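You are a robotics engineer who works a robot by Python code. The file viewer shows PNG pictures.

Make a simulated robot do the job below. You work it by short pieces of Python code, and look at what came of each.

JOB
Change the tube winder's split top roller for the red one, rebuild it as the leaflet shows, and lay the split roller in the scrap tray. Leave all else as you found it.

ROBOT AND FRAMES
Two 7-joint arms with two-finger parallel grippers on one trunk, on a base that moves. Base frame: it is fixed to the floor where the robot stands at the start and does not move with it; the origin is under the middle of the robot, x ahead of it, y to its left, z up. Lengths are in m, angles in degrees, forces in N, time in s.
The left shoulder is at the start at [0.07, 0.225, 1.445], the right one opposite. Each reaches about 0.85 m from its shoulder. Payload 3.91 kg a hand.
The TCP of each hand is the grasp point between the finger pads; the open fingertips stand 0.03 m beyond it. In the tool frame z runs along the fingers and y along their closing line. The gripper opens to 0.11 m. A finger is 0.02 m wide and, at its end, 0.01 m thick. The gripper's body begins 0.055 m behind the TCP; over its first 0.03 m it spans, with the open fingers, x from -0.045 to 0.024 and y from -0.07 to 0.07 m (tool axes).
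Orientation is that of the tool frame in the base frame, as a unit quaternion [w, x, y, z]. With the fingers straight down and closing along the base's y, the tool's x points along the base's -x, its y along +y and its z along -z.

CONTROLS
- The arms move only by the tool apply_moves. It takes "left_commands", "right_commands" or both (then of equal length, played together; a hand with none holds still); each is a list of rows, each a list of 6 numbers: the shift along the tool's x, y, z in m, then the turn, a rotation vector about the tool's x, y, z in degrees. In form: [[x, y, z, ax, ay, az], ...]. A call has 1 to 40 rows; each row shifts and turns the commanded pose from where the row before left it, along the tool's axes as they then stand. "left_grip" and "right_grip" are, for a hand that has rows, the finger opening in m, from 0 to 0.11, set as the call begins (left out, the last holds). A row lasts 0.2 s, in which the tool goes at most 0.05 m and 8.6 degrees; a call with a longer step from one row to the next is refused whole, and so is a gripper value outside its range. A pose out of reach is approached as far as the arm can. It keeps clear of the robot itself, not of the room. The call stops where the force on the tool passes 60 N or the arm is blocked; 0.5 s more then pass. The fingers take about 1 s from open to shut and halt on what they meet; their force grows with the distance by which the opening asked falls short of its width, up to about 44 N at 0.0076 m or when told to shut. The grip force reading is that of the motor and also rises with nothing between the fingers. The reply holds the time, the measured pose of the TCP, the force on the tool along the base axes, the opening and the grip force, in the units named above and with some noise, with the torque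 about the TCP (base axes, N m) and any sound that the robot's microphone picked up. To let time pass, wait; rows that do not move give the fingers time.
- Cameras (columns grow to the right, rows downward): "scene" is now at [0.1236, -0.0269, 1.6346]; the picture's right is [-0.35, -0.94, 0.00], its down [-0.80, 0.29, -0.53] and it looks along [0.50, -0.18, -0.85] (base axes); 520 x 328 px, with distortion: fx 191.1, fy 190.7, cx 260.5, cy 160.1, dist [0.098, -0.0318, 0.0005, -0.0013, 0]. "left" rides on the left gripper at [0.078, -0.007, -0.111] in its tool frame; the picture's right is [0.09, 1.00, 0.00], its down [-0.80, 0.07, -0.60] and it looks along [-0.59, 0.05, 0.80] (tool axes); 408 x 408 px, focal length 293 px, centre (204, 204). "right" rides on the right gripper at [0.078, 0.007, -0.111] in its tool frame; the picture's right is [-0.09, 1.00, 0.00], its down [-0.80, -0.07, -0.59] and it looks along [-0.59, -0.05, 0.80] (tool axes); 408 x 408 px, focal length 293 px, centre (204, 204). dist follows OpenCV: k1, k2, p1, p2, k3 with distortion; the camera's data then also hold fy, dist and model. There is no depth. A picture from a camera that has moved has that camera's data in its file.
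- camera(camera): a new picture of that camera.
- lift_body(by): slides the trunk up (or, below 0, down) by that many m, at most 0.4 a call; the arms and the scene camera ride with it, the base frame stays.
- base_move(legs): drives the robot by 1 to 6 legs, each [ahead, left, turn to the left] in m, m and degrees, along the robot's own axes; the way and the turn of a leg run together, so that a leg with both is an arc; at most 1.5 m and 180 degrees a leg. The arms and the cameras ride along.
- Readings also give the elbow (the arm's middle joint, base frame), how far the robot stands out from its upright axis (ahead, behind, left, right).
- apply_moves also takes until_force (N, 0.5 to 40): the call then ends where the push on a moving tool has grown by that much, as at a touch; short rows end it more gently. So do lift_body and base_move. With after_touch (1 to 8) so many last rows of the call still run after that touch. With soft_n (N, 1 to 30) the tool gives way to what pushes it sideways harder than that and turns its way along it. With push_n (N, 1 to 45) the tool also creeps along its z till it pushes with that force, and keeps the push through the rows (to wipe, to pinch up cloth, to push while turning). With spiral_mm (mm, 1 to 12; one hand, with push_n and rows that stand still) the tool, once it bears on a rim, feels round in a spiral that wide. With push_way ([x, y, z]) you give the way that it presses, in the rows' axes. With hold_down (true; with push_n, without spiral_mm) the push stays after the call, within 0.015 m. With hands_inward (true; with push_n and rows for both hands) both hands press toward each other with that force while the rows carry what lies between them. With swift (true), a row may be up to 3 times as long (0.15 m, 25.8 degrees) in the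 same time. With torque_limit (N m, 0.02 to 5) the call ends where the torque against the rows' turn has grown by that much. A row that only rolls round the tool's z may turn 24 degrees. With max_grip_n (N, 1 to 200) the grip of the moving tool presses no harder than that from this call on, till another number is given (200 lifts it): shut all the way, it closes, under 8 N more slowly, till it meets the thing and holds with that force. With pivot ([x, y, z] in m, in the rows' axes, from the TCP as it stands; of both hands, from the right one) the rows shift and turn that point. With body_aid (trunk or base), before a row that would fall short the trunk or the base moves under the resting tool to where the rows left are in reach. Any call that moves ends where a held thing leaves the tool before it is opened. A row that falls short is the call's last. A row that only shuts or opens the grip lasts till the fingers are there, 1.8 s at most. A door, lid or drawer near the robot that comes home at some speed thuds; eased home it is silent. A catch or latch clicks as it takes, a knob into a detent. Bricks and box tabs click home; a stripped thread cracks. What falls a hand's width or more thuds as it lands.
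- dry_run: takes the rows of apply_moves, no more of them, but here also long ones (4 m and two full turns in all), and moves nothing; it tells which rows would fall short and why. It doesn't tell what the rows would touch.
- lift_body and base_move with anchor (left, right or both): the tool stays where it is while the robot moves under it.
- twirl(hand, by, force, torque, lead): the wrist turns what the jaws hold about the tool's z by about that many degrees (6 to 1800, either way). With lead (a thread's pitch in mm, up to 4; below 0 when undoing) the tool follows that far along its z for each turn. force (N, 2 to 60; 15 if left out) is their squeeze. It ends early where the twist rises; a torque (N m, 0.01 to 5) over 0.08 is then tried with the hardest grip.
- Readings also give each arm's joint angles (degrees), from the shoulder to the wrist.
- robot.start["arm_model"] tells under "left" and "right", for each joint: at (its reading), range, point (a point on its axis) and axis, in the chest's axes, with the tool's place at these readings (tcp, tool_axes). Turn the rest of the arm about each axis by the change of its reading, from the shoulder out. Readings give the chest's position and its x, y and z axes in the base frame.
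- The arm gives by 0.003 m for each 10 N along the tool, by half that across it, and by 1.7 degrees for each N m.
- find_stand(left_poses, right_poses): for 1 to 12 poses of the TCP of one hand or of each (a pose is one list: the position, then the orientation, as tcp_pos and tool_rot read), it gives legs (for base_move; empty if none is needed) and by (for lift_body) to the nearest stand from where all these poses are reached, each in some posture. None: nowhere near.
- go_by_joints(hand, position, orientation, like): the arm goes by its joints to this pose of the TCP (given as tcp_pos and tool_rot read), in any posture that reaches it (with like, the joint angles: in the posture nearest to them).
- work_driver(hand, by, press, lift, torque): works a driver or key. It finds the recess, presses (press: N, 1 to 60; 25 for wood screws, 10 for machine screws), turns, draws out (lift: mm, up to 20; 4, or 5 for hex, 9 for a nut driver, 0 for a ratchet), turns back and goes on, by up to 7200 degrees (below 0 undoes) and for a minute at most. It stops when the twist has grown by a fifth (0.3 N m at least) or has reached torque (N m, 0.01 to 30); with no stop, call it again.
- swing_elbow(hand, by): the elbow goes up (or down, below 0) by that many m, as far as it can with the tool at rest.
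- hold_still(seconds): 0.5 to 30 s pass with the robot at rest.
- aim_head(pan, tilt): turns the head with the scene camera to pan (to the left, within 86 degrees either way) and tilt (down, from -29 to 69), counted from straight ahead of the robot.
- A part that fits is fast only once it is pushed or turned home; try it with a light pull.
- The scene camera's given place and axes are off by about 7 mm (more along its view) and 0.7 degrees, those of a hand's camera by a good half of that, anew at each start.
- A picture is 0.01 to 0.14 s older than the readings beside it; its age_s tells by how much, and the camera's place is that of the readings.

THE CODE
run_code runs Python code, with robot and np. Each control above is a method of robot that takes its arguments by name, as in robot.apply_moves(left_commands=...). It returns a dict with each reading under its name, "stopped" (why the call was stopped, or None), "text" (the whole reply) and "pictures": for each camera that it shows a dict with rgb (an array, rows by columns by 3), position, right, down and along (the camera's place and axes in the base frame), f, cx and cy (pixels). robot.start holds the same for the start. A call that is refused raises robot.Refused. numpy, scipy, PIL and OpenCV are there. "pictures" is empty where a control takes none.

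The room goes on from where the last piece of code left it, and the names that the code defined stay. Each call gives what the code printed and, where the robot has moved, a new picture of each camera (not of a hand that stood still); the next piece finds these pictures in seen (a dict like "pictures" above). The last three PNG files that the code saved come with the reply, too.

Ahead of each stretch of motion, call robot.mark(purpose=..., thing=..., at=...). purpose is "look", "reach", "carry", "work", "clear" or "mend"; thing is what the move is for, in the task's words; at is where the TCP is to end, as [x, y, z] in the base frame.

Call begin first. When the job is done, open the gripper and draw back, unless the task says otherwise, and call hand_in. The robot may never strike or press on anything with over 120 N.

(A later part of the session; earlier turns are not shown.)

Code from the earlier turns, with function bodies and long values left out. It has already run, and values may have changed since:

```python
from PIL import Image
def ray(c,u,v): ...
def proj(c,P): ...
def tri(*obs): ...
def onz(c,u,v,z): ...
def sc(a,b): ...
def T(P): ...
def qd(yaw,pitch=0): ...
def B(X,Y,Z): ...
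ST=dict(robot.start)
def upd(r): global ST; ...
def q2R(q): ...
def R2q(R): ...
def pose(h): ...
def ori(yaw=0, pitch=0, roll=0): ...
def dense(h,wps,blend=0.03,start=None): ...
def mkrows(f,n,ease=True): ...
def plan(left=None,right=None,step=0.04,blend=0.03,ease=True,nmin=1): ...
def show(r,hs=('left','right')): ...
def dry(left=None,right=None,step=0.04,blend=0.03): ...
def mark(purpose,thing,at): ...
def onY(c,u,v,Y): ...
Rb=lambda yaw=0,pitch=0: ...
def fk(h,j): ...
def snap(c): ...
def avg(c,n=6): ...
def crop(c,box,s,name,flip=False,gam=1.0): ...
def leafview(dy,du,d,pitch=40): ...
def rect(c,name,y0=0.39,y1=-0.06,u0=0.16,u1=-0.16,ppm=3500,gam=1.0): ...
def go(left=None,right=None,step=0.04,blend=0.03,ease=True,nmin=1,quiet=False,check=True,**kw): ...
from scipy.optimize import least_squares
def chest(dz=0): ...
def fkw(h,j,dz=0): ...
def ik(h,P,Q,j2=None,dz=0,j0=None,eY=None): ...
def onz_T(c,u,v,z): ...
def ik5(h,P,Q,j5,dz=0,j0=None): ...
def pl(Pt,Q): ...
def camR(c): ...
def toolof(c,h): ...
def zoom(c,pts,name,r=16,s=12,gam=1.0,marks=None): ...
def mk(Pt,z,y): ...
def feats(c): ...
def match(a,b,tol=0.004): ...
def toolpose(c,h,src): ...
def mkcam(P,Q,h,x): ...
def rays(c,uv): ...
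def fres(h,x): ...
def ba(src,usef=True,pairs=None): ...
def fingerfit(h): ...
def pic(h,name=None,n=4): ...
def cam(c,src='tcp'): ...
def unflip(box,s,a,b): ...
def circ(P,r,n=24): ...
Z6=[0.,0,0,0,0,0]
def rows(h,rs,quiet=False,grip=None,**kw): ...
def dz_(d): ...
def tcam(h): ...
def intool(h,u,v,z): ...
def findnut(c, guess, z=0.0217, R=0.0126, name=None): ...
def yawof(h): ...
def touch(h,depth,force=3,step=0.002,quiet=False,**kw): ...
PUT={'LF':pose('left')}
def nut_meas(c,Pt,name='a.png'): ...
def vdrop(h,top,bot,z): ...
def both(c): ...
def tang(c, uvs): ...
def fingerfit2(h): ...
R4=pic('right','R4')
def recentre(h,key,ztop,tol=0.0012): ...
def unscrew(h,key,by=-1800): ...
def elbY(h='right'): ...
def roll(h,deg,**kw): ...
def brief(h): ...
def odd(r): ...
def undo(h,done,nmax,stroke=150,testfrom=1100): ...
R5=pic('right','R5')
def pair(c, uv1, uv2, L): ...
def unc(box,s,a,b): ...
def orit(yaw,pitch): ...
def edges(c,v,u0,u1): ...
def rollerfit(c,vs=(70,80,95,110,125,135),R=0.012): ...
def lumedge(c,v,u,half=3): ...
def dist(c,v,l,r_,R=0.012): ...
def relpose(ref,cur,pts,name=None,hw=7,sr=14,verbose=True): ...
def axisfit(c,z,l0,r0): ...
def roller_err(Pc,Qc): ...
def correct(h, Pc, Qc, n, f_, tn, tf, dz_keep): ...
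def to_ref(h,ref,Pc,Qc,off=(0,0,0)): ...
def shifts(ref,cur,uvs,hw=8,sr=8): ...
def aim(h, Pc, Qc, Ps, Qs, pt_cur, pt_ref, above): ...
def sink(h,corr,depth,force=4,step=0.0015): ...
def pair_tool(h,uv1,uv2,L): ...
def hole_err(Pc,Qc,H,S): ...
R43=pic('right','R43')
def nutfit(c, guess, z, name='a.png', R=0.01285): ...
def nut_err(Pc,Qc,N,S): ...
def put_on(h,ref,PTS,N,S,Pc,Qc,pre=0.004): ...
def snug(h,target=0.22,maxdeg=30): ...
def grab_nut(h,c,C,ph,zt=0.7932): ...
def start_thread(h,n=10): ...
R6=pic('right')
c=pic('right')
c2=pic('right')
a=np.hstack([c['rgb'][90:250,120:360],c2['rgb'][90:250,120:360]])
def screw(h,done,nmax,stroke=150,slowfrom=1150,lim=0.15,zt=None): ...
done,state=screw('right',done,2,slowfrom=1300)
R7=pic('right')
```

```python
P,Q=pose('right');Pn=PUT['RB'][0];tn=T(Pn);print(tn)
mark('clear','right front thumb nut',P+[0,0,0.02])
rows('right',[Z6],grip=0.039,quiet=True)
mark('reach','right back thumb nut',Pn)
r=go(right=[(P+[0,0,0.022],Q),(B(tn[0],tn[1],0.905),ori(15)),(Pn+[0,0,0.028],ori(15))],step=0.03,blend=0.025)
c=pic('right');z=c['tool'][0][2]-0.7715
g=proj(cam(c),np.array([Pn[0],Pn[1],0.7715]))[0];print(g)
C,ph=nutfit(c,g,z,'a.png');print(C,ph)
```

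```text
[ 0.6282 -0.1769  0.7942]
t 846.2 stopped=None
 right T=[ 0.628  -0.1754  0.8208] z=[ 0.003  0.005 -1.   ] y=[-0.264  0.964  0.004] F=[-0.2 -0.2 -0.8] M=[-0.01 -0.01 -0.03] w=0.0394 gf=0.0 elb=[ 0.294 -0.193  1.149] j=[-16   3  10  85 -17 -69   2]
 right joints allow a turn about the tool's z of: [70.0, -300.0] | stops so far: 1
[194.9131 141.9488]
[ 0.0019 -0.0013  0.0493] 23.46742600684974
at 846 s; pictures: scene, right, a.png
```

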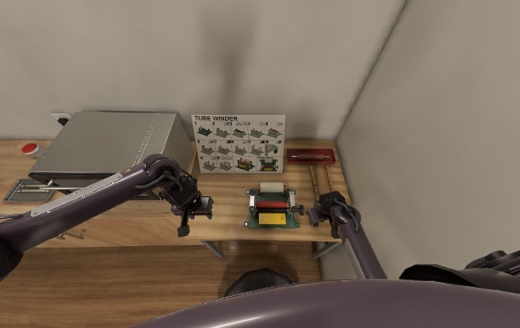

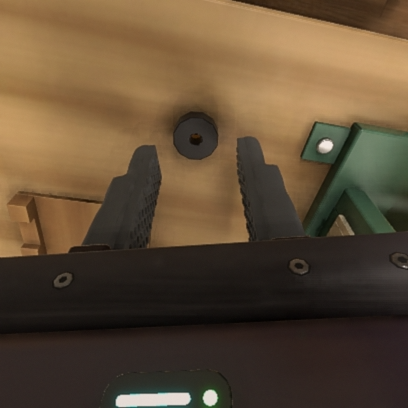

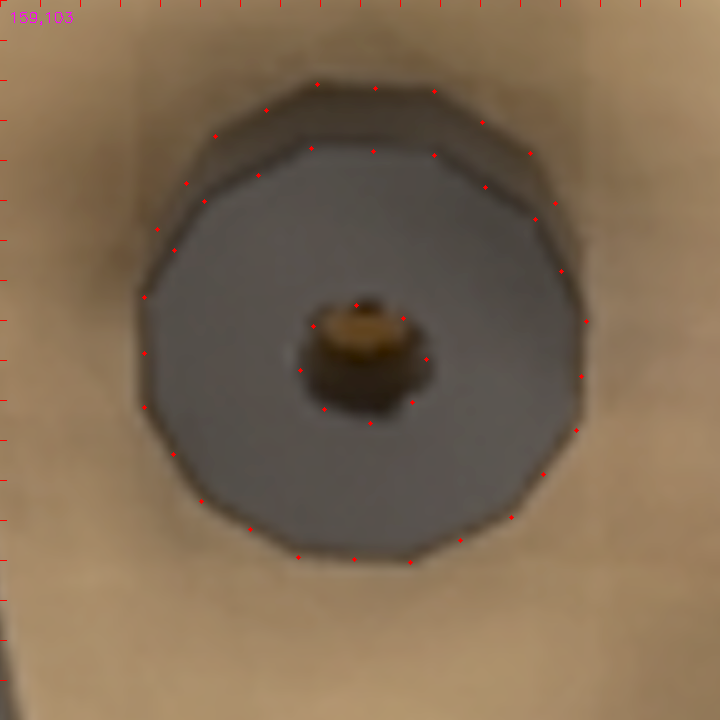

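```python
NB,yw=grab_nut('right',c,C,ph,zt=0.7938)
print(NB,yw)
# where is the back stud? from the standing pictures taken at the front nut
crop(R6,(280,130,360,210),10,'a.png',gam=0.9)
crop(R7,(55,170,135,250),10,'c.png',gam=0.9)
```

```text
T=[ 0.6266 -0.1786  0.7964] yaw 24 F=[ 0.   0.3 -0.8] Mz=-0.01 w=0.0230 elbY=-0.208 j5=-18
nut in hand [-0.0005 -0.0002  0.0249] 8.580330113458501
[-0.0005 -0.0002  0.0249] 23.782710551324204
at 849 s; pictures: scene, right, b.png, a.png, c.png
```

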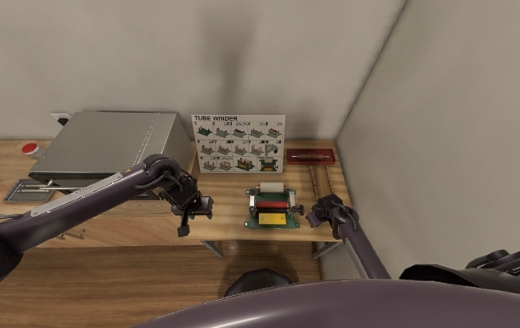

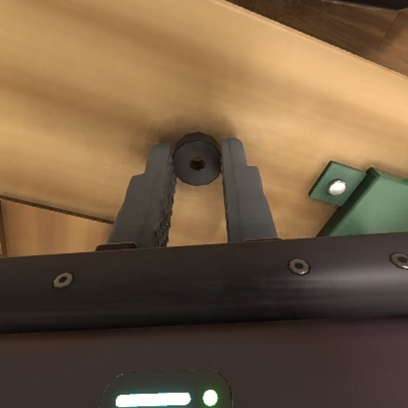

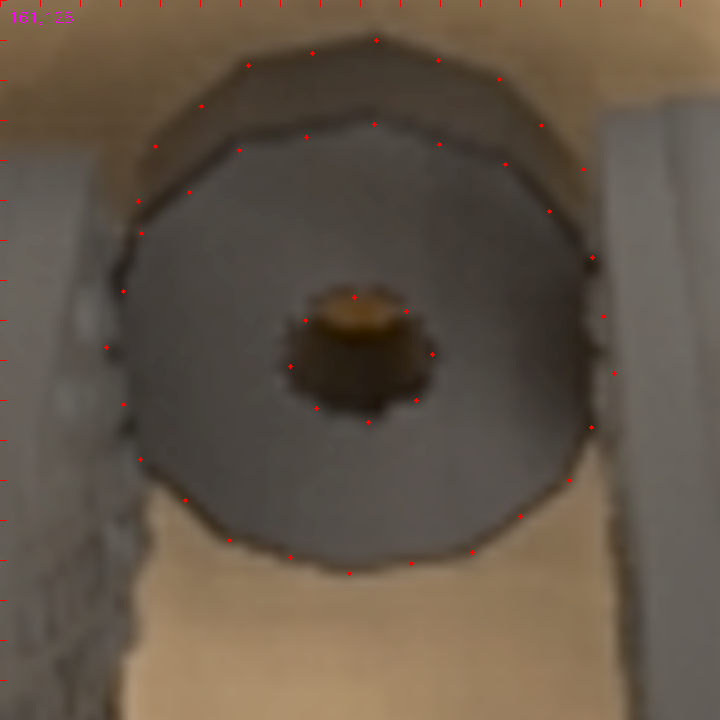

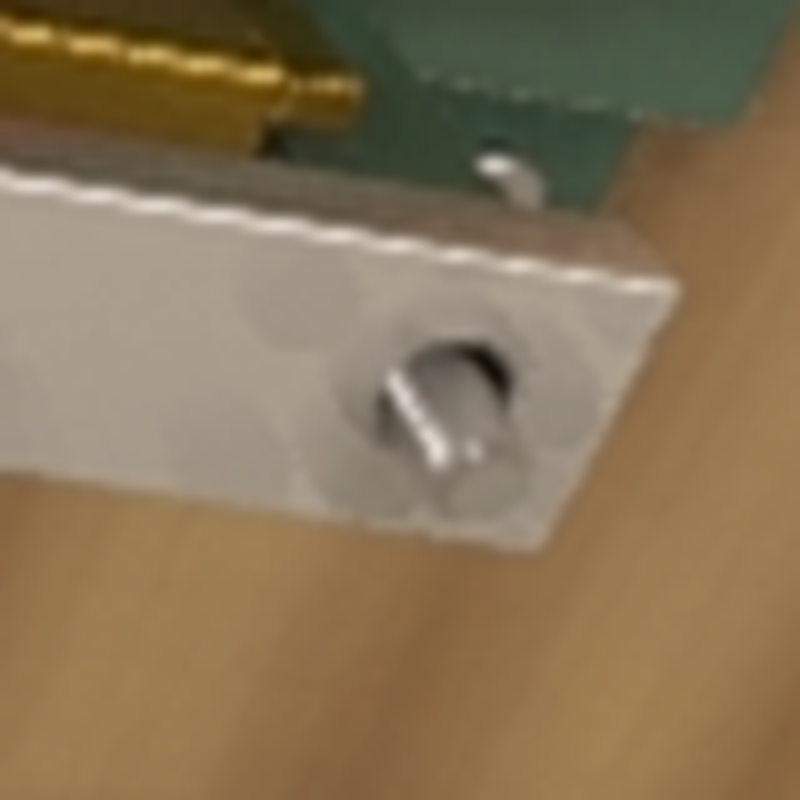

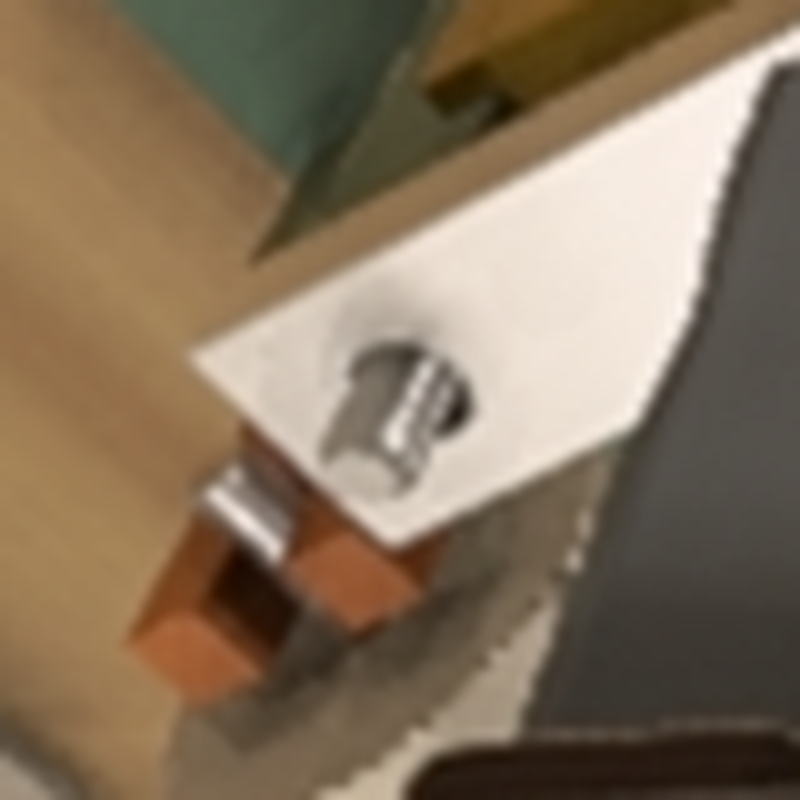

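```python
c2=pic('right',n=8)
print('reading',T(c2['tool'][0]),ST['right_grip_width'])
Rh=c
print(T(R4['tool'][0]),T(R6['tool'][0]),T(R7['tool'][0]),T(R43['tool'][0]),T(R5['tool'][0]))
# stud top from R6 and R7
for nm,cc,uv in (('R6',R6,(280+48.8-0.5,130+48.8-0.5)),('R7',R7,(55+36.2-0.5,170+47.3-0.5))):
    for z in (0.871,0.873,0.875): print(nm,z,onz_T(cam(cc),*uv,z))
a=np.hstack([R4['rgb'][:260],Rh['rgb'][:260],c2['rgb'][:260]]);Image.fromarray(a).resize((1836,390),Image.LANCZOS).save('a.png')
a=np.hstack([R43['rgb'][:260],R5['rgb'][:260]]);Image.fromarray(a).resize((1632,520),Image.LANCZOS).save('b.png')
```

```text
reading [ 0.6266 -0.1786  0.7964] 0.023
[ 0.6509 -0.0711  0.9176] [ 0.6499 -0.0731  0.9015] [ 0.6507 -0.0724  0.898 ] [ 0.686  -0.0729  0.8897] [ 0.7242 -0.0701  0.9187]
R6 0.871 [ 0.7228 -0.0731  0.871 ]
R6 0.873 [ 0.7215 -0.072   0.873 ]
R6 0.875 [ 0.7203 -0.071   0.875 ]
R7 0.871 [ 0.7236 -0.0721  0.871 ]
R7 0.873 [ 0.722  -0.0731  0.873 ]
R7 0.875 [ 0.7203 -0.074   0.875 ]
at 849 s; pictures: a.png, b.png
```

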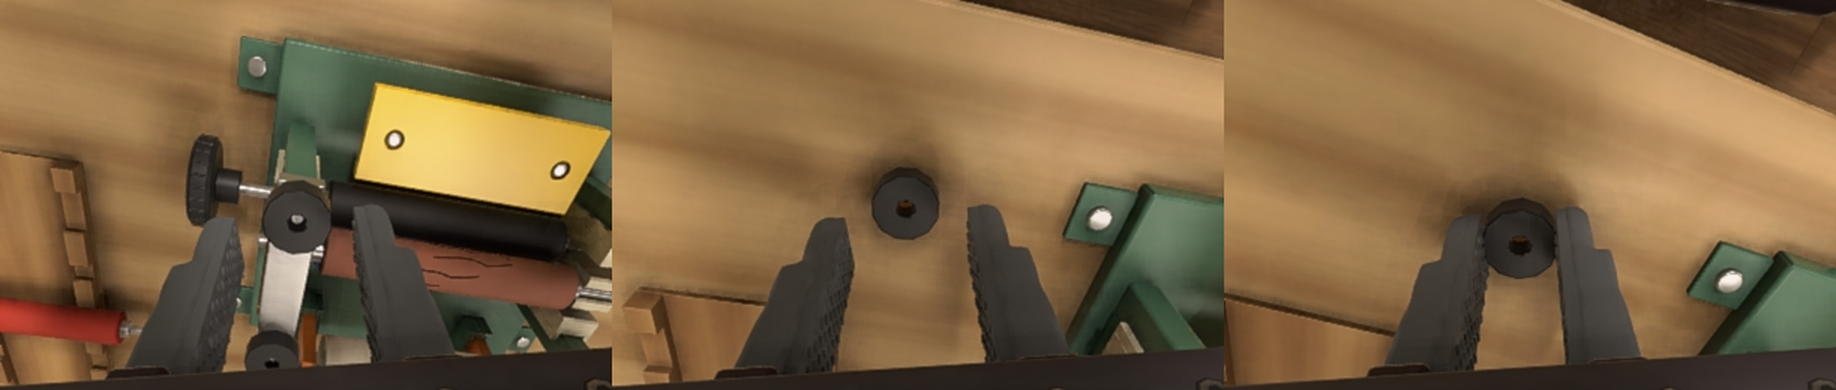

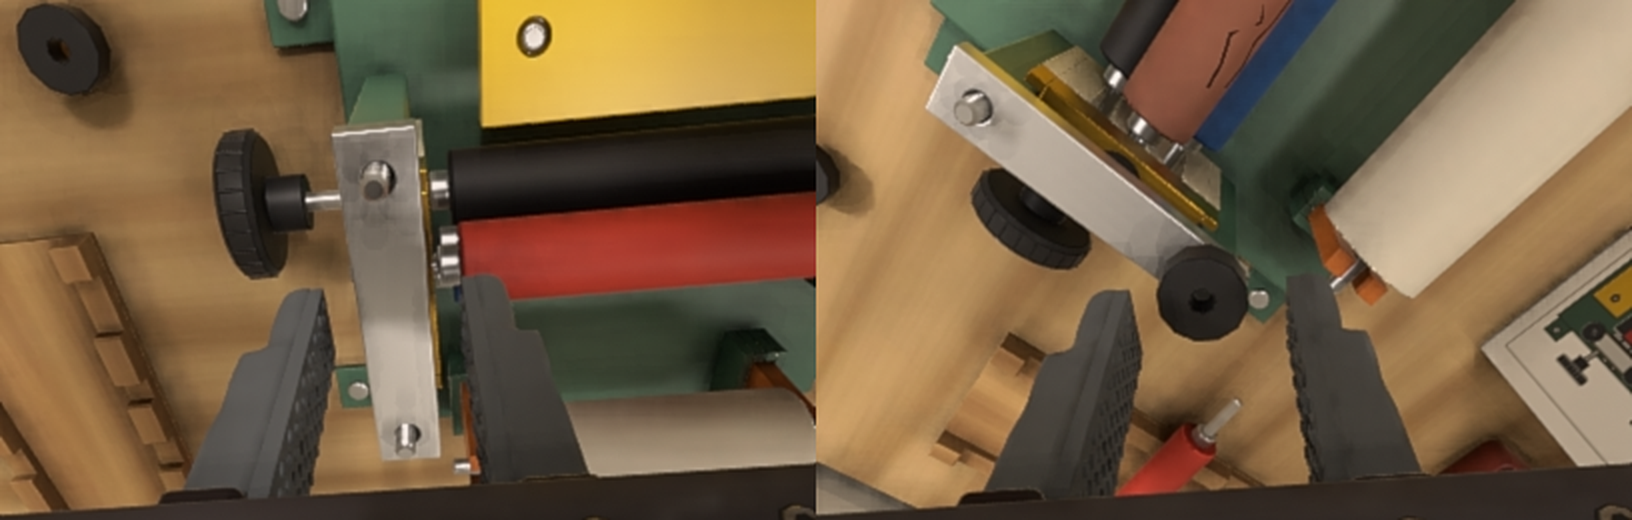

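```python
pts=[(171,44,0.767),(161,25,0.765),(160,57,0.765),(191,27,0.773),(185,28,0.765),(184,61,0.765)]
for cur in (Rh,c2):
    Pq,Qq=relpose(R4,cur,pts,hw=9)
    print(T(Pq))
pts2=[(324,145,0.767),(316,122,0.765),(302,159,0.765),(355,123,0.773),(334,163,0.765),(395,131,0.773),(300,13,0.761),(340,22,0.761),(250,8,0.761),(95,203,0.770),(70,199,0.770)]
Pq,Qq=relpose(Rh,c2,pts2,name='a.png',hw=9);print(T(Pq))
for z in (0.021,0.022,0.023,0.024,0.025):
    N_,ph_=nutfit(c2,(197,163),z,None);print(z,N_,ph_)
# free fit of depth from the apparent size
```

```text
used 6 of 6 res [1.4 0.1 1.8 3.9 3.6 3.8] dP [  0.5118   7.1862 -10.1705] dR [-0.09  0.07 -2.78]
[ 0.6285 -0.1682  0.8106]
used 4 of 6 res [2.6 2.3 1.6 1.9] dP [  3.7224  14.4818 -20.8019] dR [-0.11 -0.12 -5.35]
[ 0.6304 -0.1641  0.7756]
used 10 of 11 res [0.4 1.2 1.1 2.1 1.4 0.9 2.8 1.9 0.9 0.2] dP [ 0.8032 -1.3601  0.2338] dR [1.04 0.15 0.64]
[ 0.6274 -0.18    0.7966]
0.021 [0.0016 0.0001 0.021 ] 9.997106041693616
0.022 [ 0.001 -0.     0.022] 9.65986408899582
0.023 [ 0.0005 -0.0001  0.023 ] 9.322320155962373
0.024 [-0.     -0.0001  0.024 ] 9.015073436044167
0.025 [-0.0006 -0.0002  0.025 ] 8.573788266890462
at 849 s; pictures: a.png
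```

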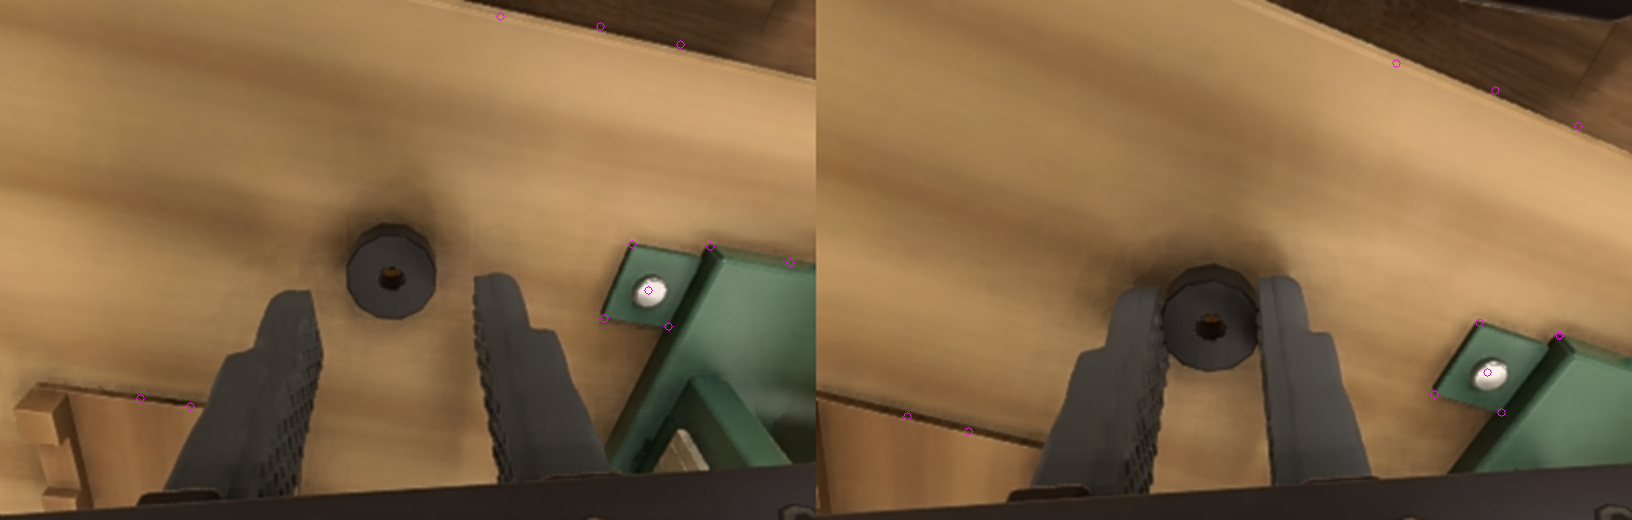

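```python
NB=np.array([0.0,-0.0001,0.024])
P,Q=pose('right');t0=T(P)
mark('carry','right back thumb nut',B(0.7225,-0.0726,0.902))
r=go(right=[(B(t0[0],t0[1],0.90),Q),(B(0.70,-0.10,0.928),ori(15)),(B(0.7225,-0.0726,0.9165),ori(15))],step=0.03,blend=0.025)
c=pic('right');print(brief('right'))
N2,ph2=nutfit(c,(197,163),0.024,'b.png');print(N2,ph2)
a=np.hstack([R43['rgb'][:260],c['rgb'][:260]]);Image.fromarray(a).resize((1632,520),Image.LANCZOS).save('a.png')
crop(R43,(170,185,240,255),10,'c.png')
```

```text
t 851.7 stopped=None
 right T=[ 0.7235 -0.0719  0.9151] z=[-0.002  0.008 -1.   ] y=[-0.254  0.967  0.008] F=[ 0.4 -0.3  0.3] M=[-0.03  0.03 -0.05] w=0.0230 gf=44.0 elb=[ 0.373 -0.158  1.149] j=[  0   0  -1  87 -14 -87  11]
 right joints allow a turn about the tool's z of: [170.0, -280.0] | stops so far: 1
T=[ 0.7235 -0.0719  0.9151] yaw 15 F=[ 0.4 -0.3  0.3] Mz=-0.05 w=0.0230 elbY=-0.158 j5=-14
[ 0.     -0.0003  0.024 ] 8.439675618800258
at 852 s; pictures: scene, right, b.png, a.png, c.png
```

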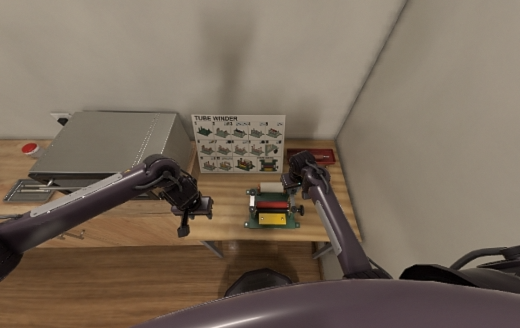

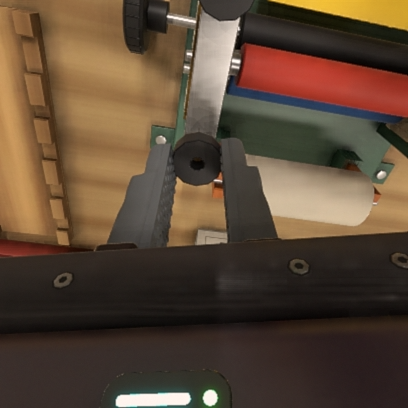

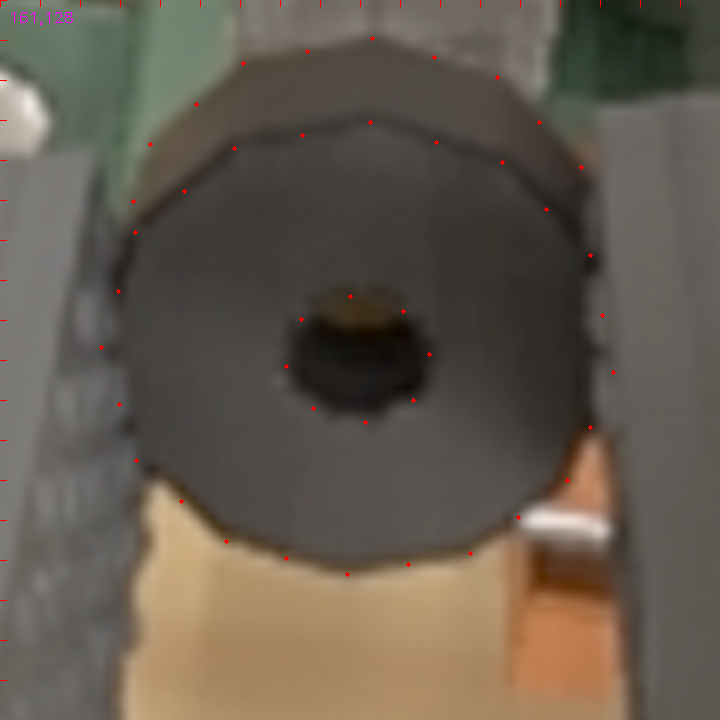

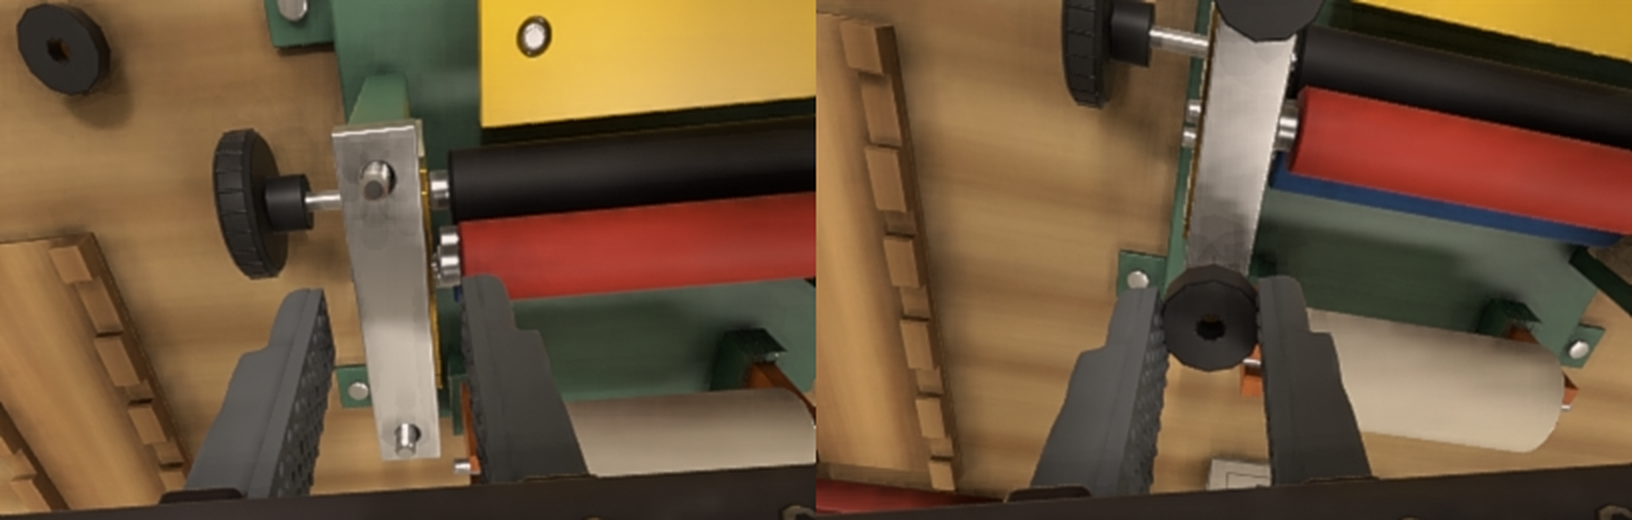

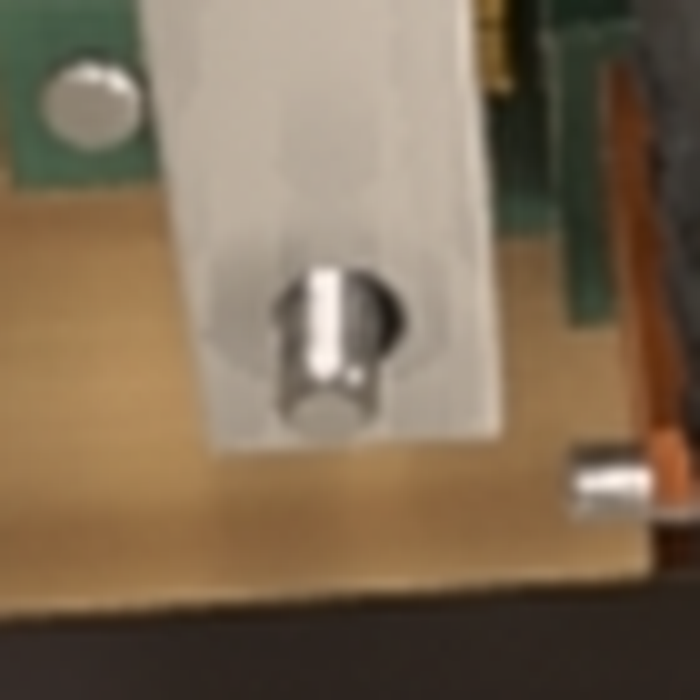

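```python
cc=cam(c);c43=cam(R43)
for z in (0.871,0.8725,0.874):
    f=onz_T(c43,187,93.6,z);b=onz_T(c43,202.6,225.8,z);print(z,f,b,b-f)
c5=cam(R5)
print('R5',onz_T(c5,192.9,150.3,0.876),onz_T(c5,(966-816)/2-0.25,109/2-0.25,0.8725))
crop(c,(180,0,280,50),12,'a.png',gam=0.6)
crop(R43,(160,55,220,115),12,'b.png',gam=0.9)
P43=[(179,195,0.767),(169,184,0.765),(171,203,0.765),(116,67,0.812),(131,138,0.812),(152,100,0.812),(141,88,0.816),(231,112,0.842),(225,126,0.835),(226,76,0.822),(45,118,0.775),(58,166,0.775),(75,206,0.775),(380,167,0.785),(255,61,0.812),(232,232,0.83),(300,199,0.83)]
Pc,Qc=relpose(R43,c,P43,name='c.png')
```

```text
0.871 [ 0.6498 -0.0735  0.871 ] [ 0.7223 -0.0737  0.871 ] [ 0.0725 -0.0002  0.    ]
0.8725 [ 0.6494 -0.0734  0.8725] [ 0.7211 -0.0735  0.8725] [ 0.0716 -0.0002  0.    ]
0.874 [ 0.649  -0.0732  0.874 ] [ 0.7198 -0.0734  0.874 ] [ 0.0708 -0.0002  0.    ]
R5 [ 0.7229 -0.0733  0.876 ] [ 0.6505 -0.0714  0.8725]
used 9 of 17 res [0.  1.3 1.2 1.9 3.2 0.1 0.5 0.7 2.3] dP [-2.8809 -2.088  -1.9133] dR [ 0.11 -1.12  0.18]
at 852 s; pictures: a.png, b.png, c.png
```

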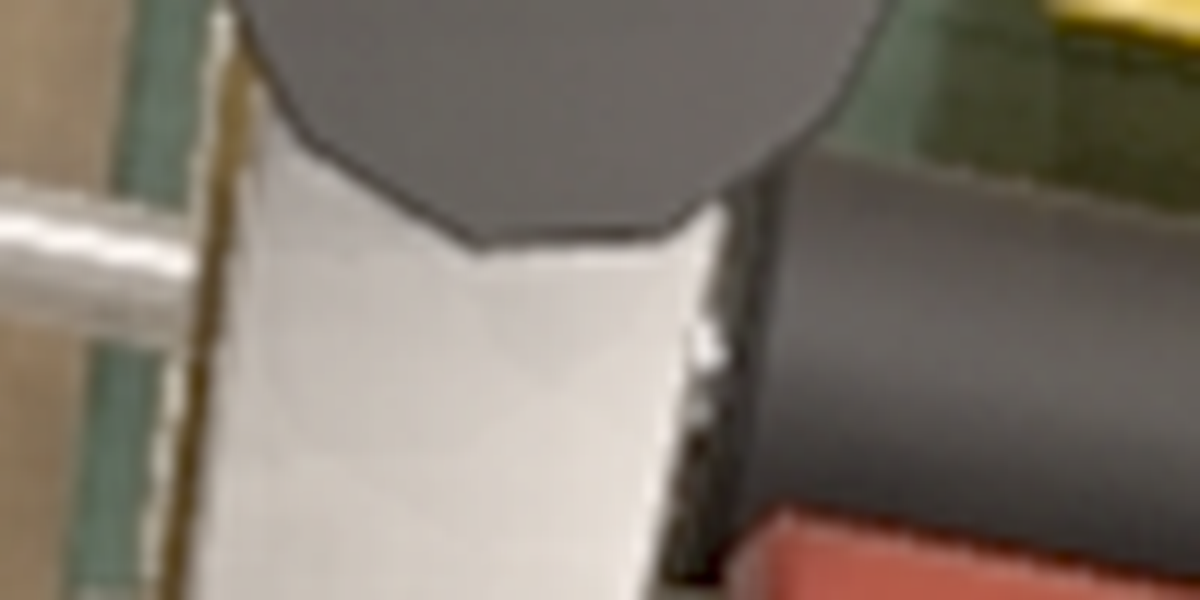

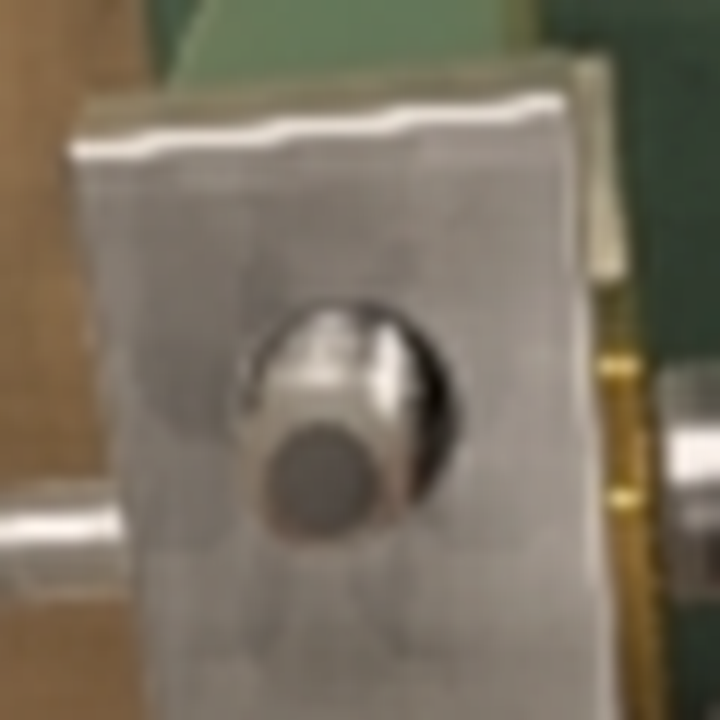

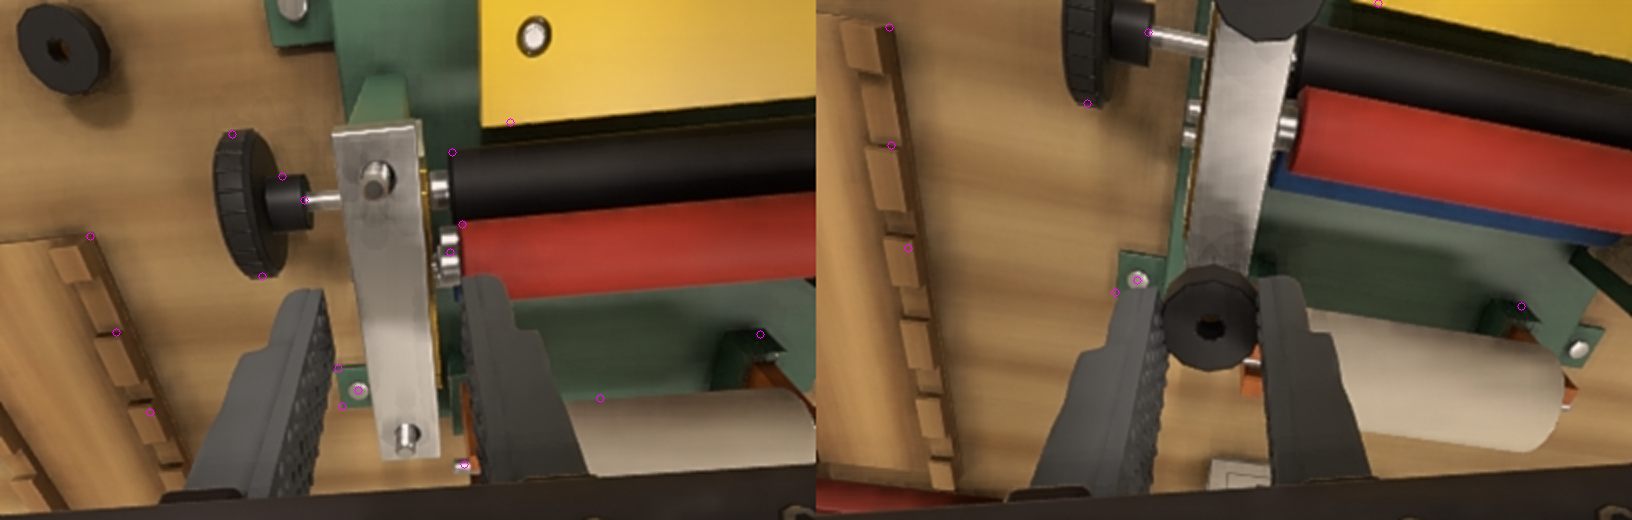

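```python
def edge_x(img,v,u0,u1,sgn):
    g=img['rgb'].astype(float)[v-1:v+2].mean(0)[:,2];d=np.gradient(g)*sgn
    i=u0+np.argmax(d[u0:u1]);a,b,c_=d[i-1:i+2];return i+0.5*(a-c_)/(a-2*b+c_)
def strapline(img,vs,lfun,rfun,z):
    cm=cam(img);L=[];R_=[]
    for v in vs:
        l=edge_x(img,v,int(lfun(v))-3,int(lfun(v))+4,1);r_=edge_x(img,v,int(rfun(v))-3,int(rfun(v))+4,-1)
        L.append(onz_T(cm,l,v,z));R_.append(onz_T(cm,r_,v,z))
    L=np.array(L);R_=np.array(R_);pl=np.polyfit(L[:,0],L[:,1],1);pr=np.polyfit(R_[:,0],R_[:,1],1)
    print('width',np.polyval(pr-pl,[0.66,0.70]).round(5),'slopes',pl[0].round(4),pr[0].round(4),'res',np.abs(np.polyval(pl,L[:,0])-L[:,1]).max().round(5),np.abs(np.polyval(pr,R_[:,0])-R_[:,1]).max().round(5))
    return (pl+pr)/2
lin=lambda a,b:(lambda v:a[0]+(b[0]-a[0])*(v-a[1])/(b[1]-a[1]))
for z in (0.8645,0.866):
    m43=strapline(R43,range(110,226,4),lin((172,100),(191,228)),lin((210,100),(219.5,228)),z)
    mc=strapline(c,range(26,130,4),lin((198.5,25),(186,128)),lin((238,25),(218,128)),z)
    print(z,'R43 centre',np.polyval(m43,[0.6494,0.7211]),'now',np.polyval(mc,[0.651,0.723]))
vx=np.array([(300,140),(478,250),(668,238),(830,122)])/12+[180-0.5,-0.5]
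for z in (0.874,0.876,0.878):
    W=np.array([onz_T(cc,u,v,z)[:2] for u,v in vx])
    s=least_squares(lambda x:(W-x[:2]-0.01285*np.c_[np.cos(x[2]+np.arange(4)*np.pi/6),np.sin(x[2]+np.arange(4)*np.pi/6)]).ravel(),[0.65,-0.072,-0.6],x_scale=[.001,.001,.1])
    print(z,s.x,np.abs(s.fun).max(),np.linalg.norm(W[3]-W[0])/2**0.5)
P,Q=c['tool'];print('nut bottom',T(P+Q.apply(N2+[0,0,0.0105])))
print('R43 front stud',onz_T(c43,160+322/12-.5,55+477/12-.5,0.8725))
```

```text
width [0.0173 0.0175] slopes -0.0026 0.0026 res 0.00061 0.00033
width [0.0179 0.0179] slopes -0.0057 -0.0049 res 0.00036 0.00104
0.8645 R43 centre [-0.0728 -0.0728] now [-0.071  -0.0714]
width [0.0171 0.0173] slopes -0.0026 0.0026 res 0.00061 0.00033
width [0.0177 0.0178] slopes -0.0057 -0.0049 res 0.00036 0.00103
0.866 R43 centre [-0.0727 -0.0727] now [-0.0711 -0.0715]
0.874 [ 0.6498 -0.0712 -0.5809] 0.00036683122118205853 0.01312097728230088
0.876 [ 0.6497 -0.0714 -0.5809] 0.00023617944972286354 0.012942432357376393
0.878 [ 0.6496 -0.0715 -0.5809] 0.00019859585012812315 0.01276388743245193
nut bottom [ 0.7235 -0.0719  0.8806]
R43 front stud [ 0.6496 -0.0737  0.8725]
at 852 s; pictures: none, as the robot has not moved
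```

```python
R8=c;SRB=np.array([0.7218,-0.0720,0.8722]);NB=np.array([0.0,-0.0002,0.024])
PT_R8=[(160,140,0.767),(152,127,0.765),(37,15,0.775),(38,73,0.775),(45,120,0.775),(55,172,0.775),(62,210,0.775),(135,51,0.812),(166,17,0.812),(166,31,0.812),(245,45,0.842),(239,85,0.835),(230,93,0.81),(220,19,0.876),(240,16,0.876),(381,174,0.767),(393,164,0.765),(346,151,0.785),(375,196,0.82),(355,222,0.83)]
Pc,Qc=R8['tool']
c,e=put_on('right',R8,PT_R8,NB,SRB,Pc,Qc,pre=0.003)
print(brief('right'))
crop(c,(104,60,304,260),4,'a.png',gam=0.8)
```

```text
nut bottom - stud top (mm) [1.7  0.22 8.4 ] tilt [-0.1   0.45]
used 20 of 20 res [0.3 0.3 0.3 0.  0.2 0.2 0.8 0.2 0.  0.  0.5 0.  0.7 0.1 0.4 0.2 0.2 0.1 0.6 2.4] dP [ 0.4448 -0.7608 -0.9295] dR [-0.05 -0.   -0.21]
nut bottom - stud top (mm) [-0.43 -0.53  3.27] tilt [0.01 0.43]
t 854.0 stopped=stopped in row 5 (right hand): the force on the tool changed by as much as was asked; the commanded pose now lies on the row's line, as far along as the tool got
 right T=[ 0.7198 -0.0732  0.9085] z=[ 0.     0.008 -1.   ] y=[-0.258  0.966  0.008] F=[-0.4 -0.4  0.2] M=[ 0.03 -0.02  0.  ] w=0.0230 gf=44.6 elb=[ 0.374 -0.162  1.145] j=[  0   1  -1  86 -14 -86  11]
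 right joints allow a turn about the tool's z of: [150.0, -280.0] | stops so far: 1 | stopped in row 5 (right hand): the force on the tool changed by as much as was asked; the commanded pose now lies on the row's line, as far along as the tool got
used 19 of 20 res [0.3 0.  0.3 0.3 0.  1.  0.  0.2 0.  0.6 0.3 0.5 0.2 0.5 0.3 0.3 0.3 0.5 1.7] dP [ 1.6145  0.9172 -0.1959] dR [-0.05 -0.01 -0.18]
nut bottom - stud top (mm) [-0.34 -0.18  1.6 ] tilt [0.02 0.42]
T=[ 0.7198 -0.0732  0.9085] yaw 15 F=[-0.4 -0.4  0.2] Mz=0.00 w=0.0230 elbY=-0.162 j5=-14
at 854 s; pictures: scene, right, a.png
```

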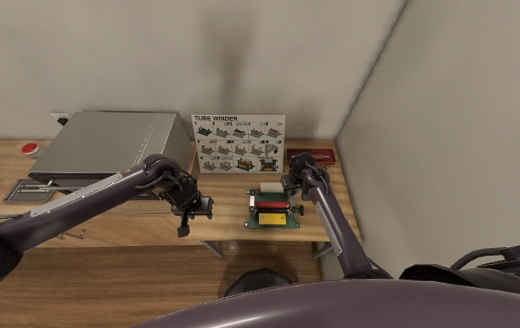

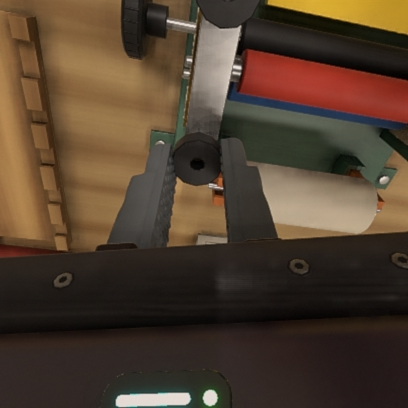

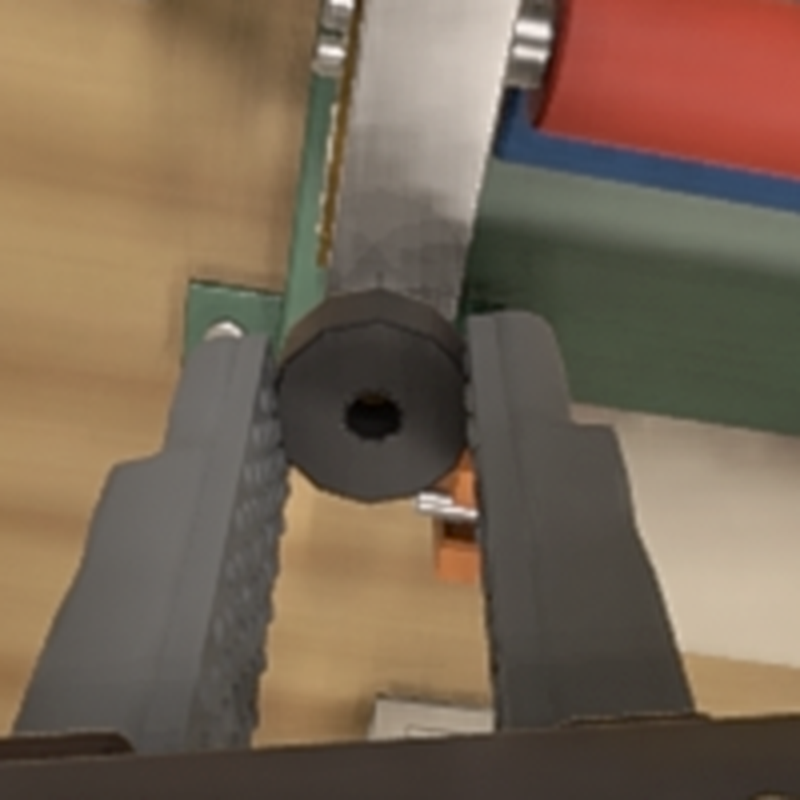

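```python
mark('work','right back thumb nut',B(0.7218,-0.072,0.903))
r=rows('right',[Z6]*4,push_n=6,spiral_mm=2)
c=pic('right');Pc,Qc=relpose(R8,c,PT_R8);e=nut_err(Pc,Qc,NB,SRB)
print(nutfit(c,(197,163),0.024,'b.png'))
```

```text
t 858.8 stopped=stopped in row 4 (right hand): it sank and bears again, or is held from two sides; the commanded pose is now the measured one
 right T=[ 0.7218 -0.0726  0.903 ] z=[ 0.008  0.012 -1.   ] y=[-0.256  0.967  0.01 ] F=[ 2.6  2.5 -0.8] M=[ 0.07 -0.07 -0.03] w=0.0230 gf=43.9 elb=[ 0.373 -0.163  1.146] j=[  0   1  -1  85 -14 -84  11]
 right joints allow a turn about the tool's z of: [140.0, -320.0] | the right tool went since the first touch: [0.001, -0.0003, -0.0046] | stops so far: 1 | stopped in row 4 (right hand): it sank and bears again, or is held from two sides; the commanded pose is now the measured one
used 20 of 20 res [0.5 0.  0.5 0.  0.2 0.7 0.5 0.2 0.3 0.3 0.8 0.3 0.7 0.4 0.7 0.2 0.2 0.5 0.8 2.5] dP [0.917  0.77   0.0483] dR [-0.08 -0.03 -0.2 ]
nut bottom - stud top (mm) [ 1.26  0.36 -3.65] tilt [0.47 0.6 ]
(array([ 0.    , -0.0004,  0.024 ]), np.float64(7.3804104844314615))
at 859 s; pictures: scene, right, b.png
```

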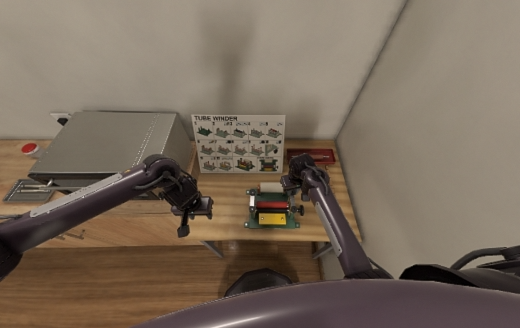

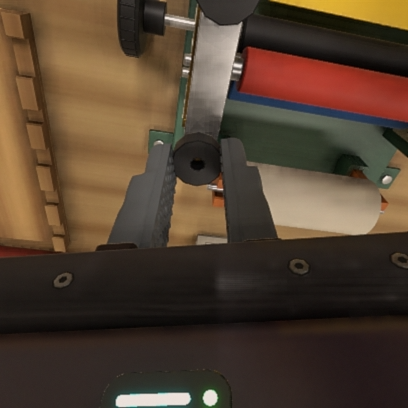

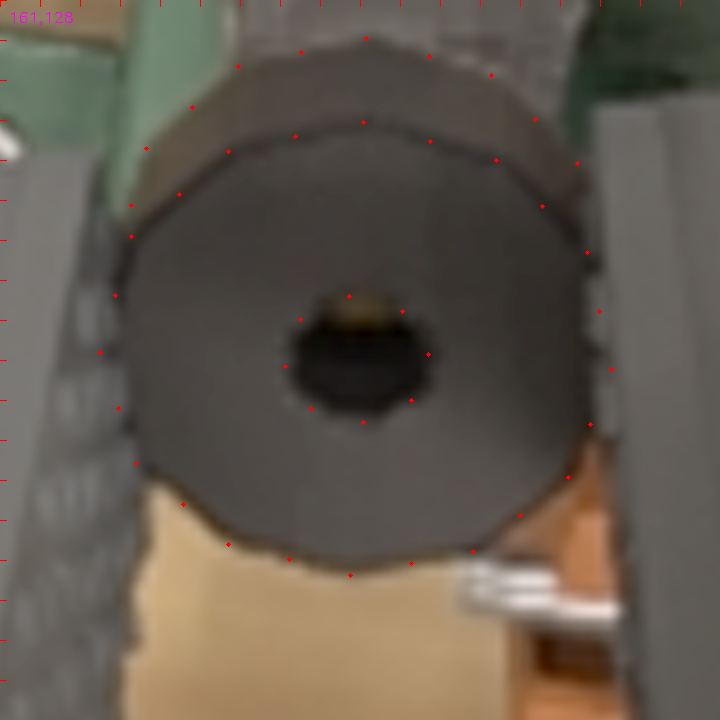

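```python
mark('work','right back thumb nut',B(0.7222,-0.0722,0.898))
done,ok=start_thread('right',6)
print(done,ok,ST['right_joint angles'])
R9=pic('right')
```

```text
T=[ 0.7221 -0.074   0.904 ] yaw -75 F=[ 0.7 -1.3  5.1] Mz=0.06 w=0.0232 elbY=-0.140 j5=31 None
pull: rose 0.0000 stopped in row 6 (right hand): the force T=[ 0.7221 -0.074   0.904 ] yaw -75 F=[-0.6 -1.8 -2.3] Mz=-0.01 w=0.0232 elbY=-0.138 j5=32
89.74033109803023 True [1.3, -3.7, -5.6, 83.5, 31.5, -83.5, 59.9]
at 862 s; pictures: scene, right
```

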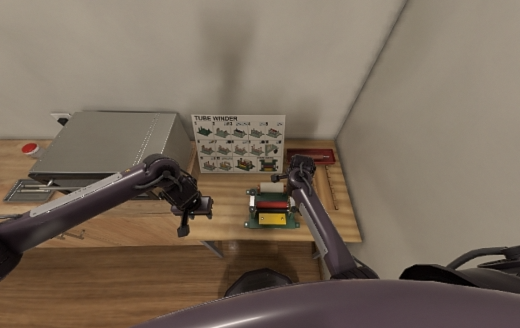

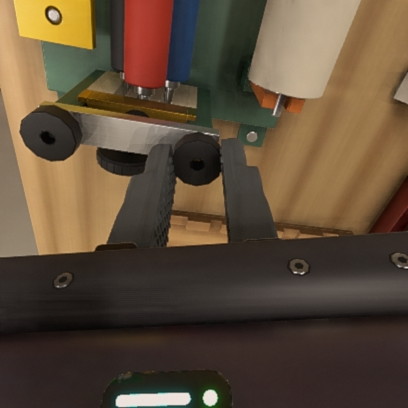

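```python
done,state=screw('right',done,8,slowfrom=1300)
print(done,state)
c2=pic('right')
a=np.hstack([R9['rgb'][70:230,10:250],c2['rgb'][70:230,10:250]]);Image.fromarray(a).resize((1440,480),Image.LANCZOS).save('b.png')
```

```text
240 T=[ 0.7221 -0.0735  0.9017] yaw -75 F=[-1.1  1.3 -0.1] Mz=0.00 w=0.0243 elbY=-0.133 j5=33 None
390 T=[ 0.7208 -0.071   0.9   ] yaw -75 F=[-1.4  3.1  0.3] Mz=0.03 w=0.0253 elbY=-0.130 j5=35 None
540 T=[ 0.7217 -0.0731  0.8992] yaw -76 F=[ 0.3  2.4 -0.5] Mz=0.04 w=0.0240 elbY=-0.132 j5=33 None
690 T=[ 0.7212 -0.0734  0.8996] yaw -75 F=[0.6 1.7 0.3] Mz=0.04 w=0.0237 elbY=-0.132 j5=34 None
841 T=[ 0.7232 -0.0742  0.8996] yaw -75 F=[-0.6 -0.8  0.2] Mz=0.00 w=0.0235 elbY=-0.134 j5=33 None
991 T=[ 0.7229 -0.0726  0.899 ] yaw -76 F=[-1.7  0.7  0.4] Mz=0.01 w=0.0246 elbY=-0.131 j5=35 None
1141 T=[ 0.7216 -0.0718  0.8982] yaw -75 F=[-2.   2.1 -0.2] Mz=0.02 w=0.0251 elbY=-0.133 j5=32 None
1292 T=[ 0.7203 -0.0739  0.8986] yaw -76 F=[-3.2  2.9 -0.6] Mz=0.01 w=0.0238 elbY=-0.132 j5=34 None
1291.7674654430948 on
at 914 s; pictures: scene, right, b.png
```

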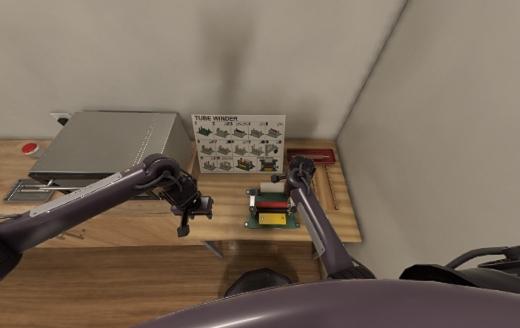

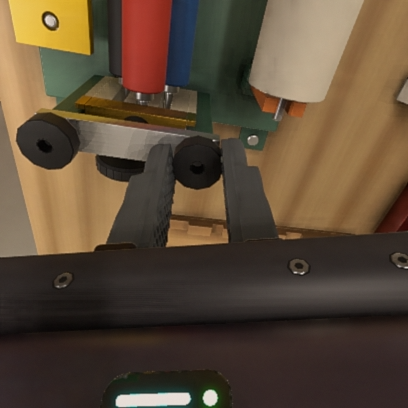

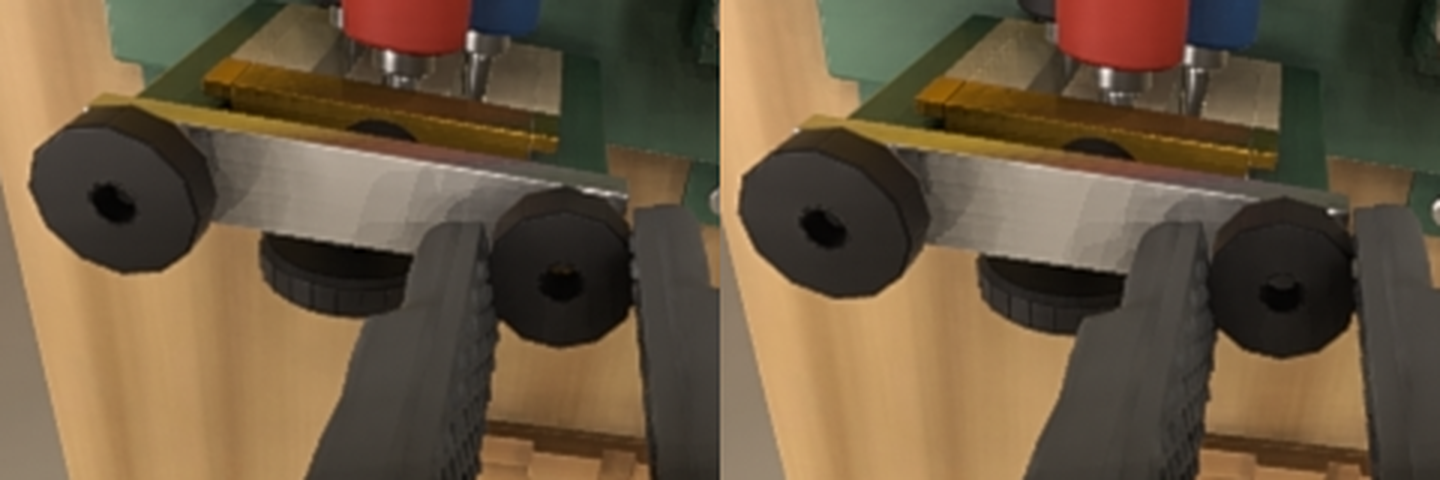

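```python
def screw(h,done,nmax,stroke=150,slowfrom=1150,lim=0.15,zt=None):
    for k in range(nmax):
        rows(h,[Z6],quiet=True,grip=0.036)
        want=0.9015-0.0035*min(done,1450)/1450 if zt is None else zt
        d=float(np.clip(pose(h)[0][2]-want,0,0.002));m=int(np.ceil(stroke/22.6))
        rows(h,[[0,0,d/m,0,0,-stroke/m]]*m,quiet=True)
        if elbY()<-0.25: print(brief(h));return done,'trouble'
        rows(h,[Z6],quiet=True,grip=0.0,max_grip_n=15)
        y0=yawof(h);n=m if done+stroke<=slowfrom else int(stroke/7.5)
        r=rows(h,[[0,0,0,0,0,stroke/n]]*n,quiet=True,torque_limit=lim)
        done+=(y0-yawof(h))%360
        print(round(done),brief(h),r['stopped'] and r['stopped'][:70])
        if odd(r) or elbY()<-0.25: print(r['text']);return done,'trouble'
        if r['stopped']: return done,'stop'
    return done,'on'
done,state=screw('right',done,1,stroke=180,slowfrom=1300)
print(done,state)
if state=='stop': print(snug('right'))
```

```text
1472 T=[ 0.7211 -0.0722  0.897 ] yaw -75 F=[-2.8  2.1  0.6] Mz=0.08 w=0.0235 elbY=-0.130 j5=32 None
1471.7691743783603 on
at 924 s; pictures: scene
```

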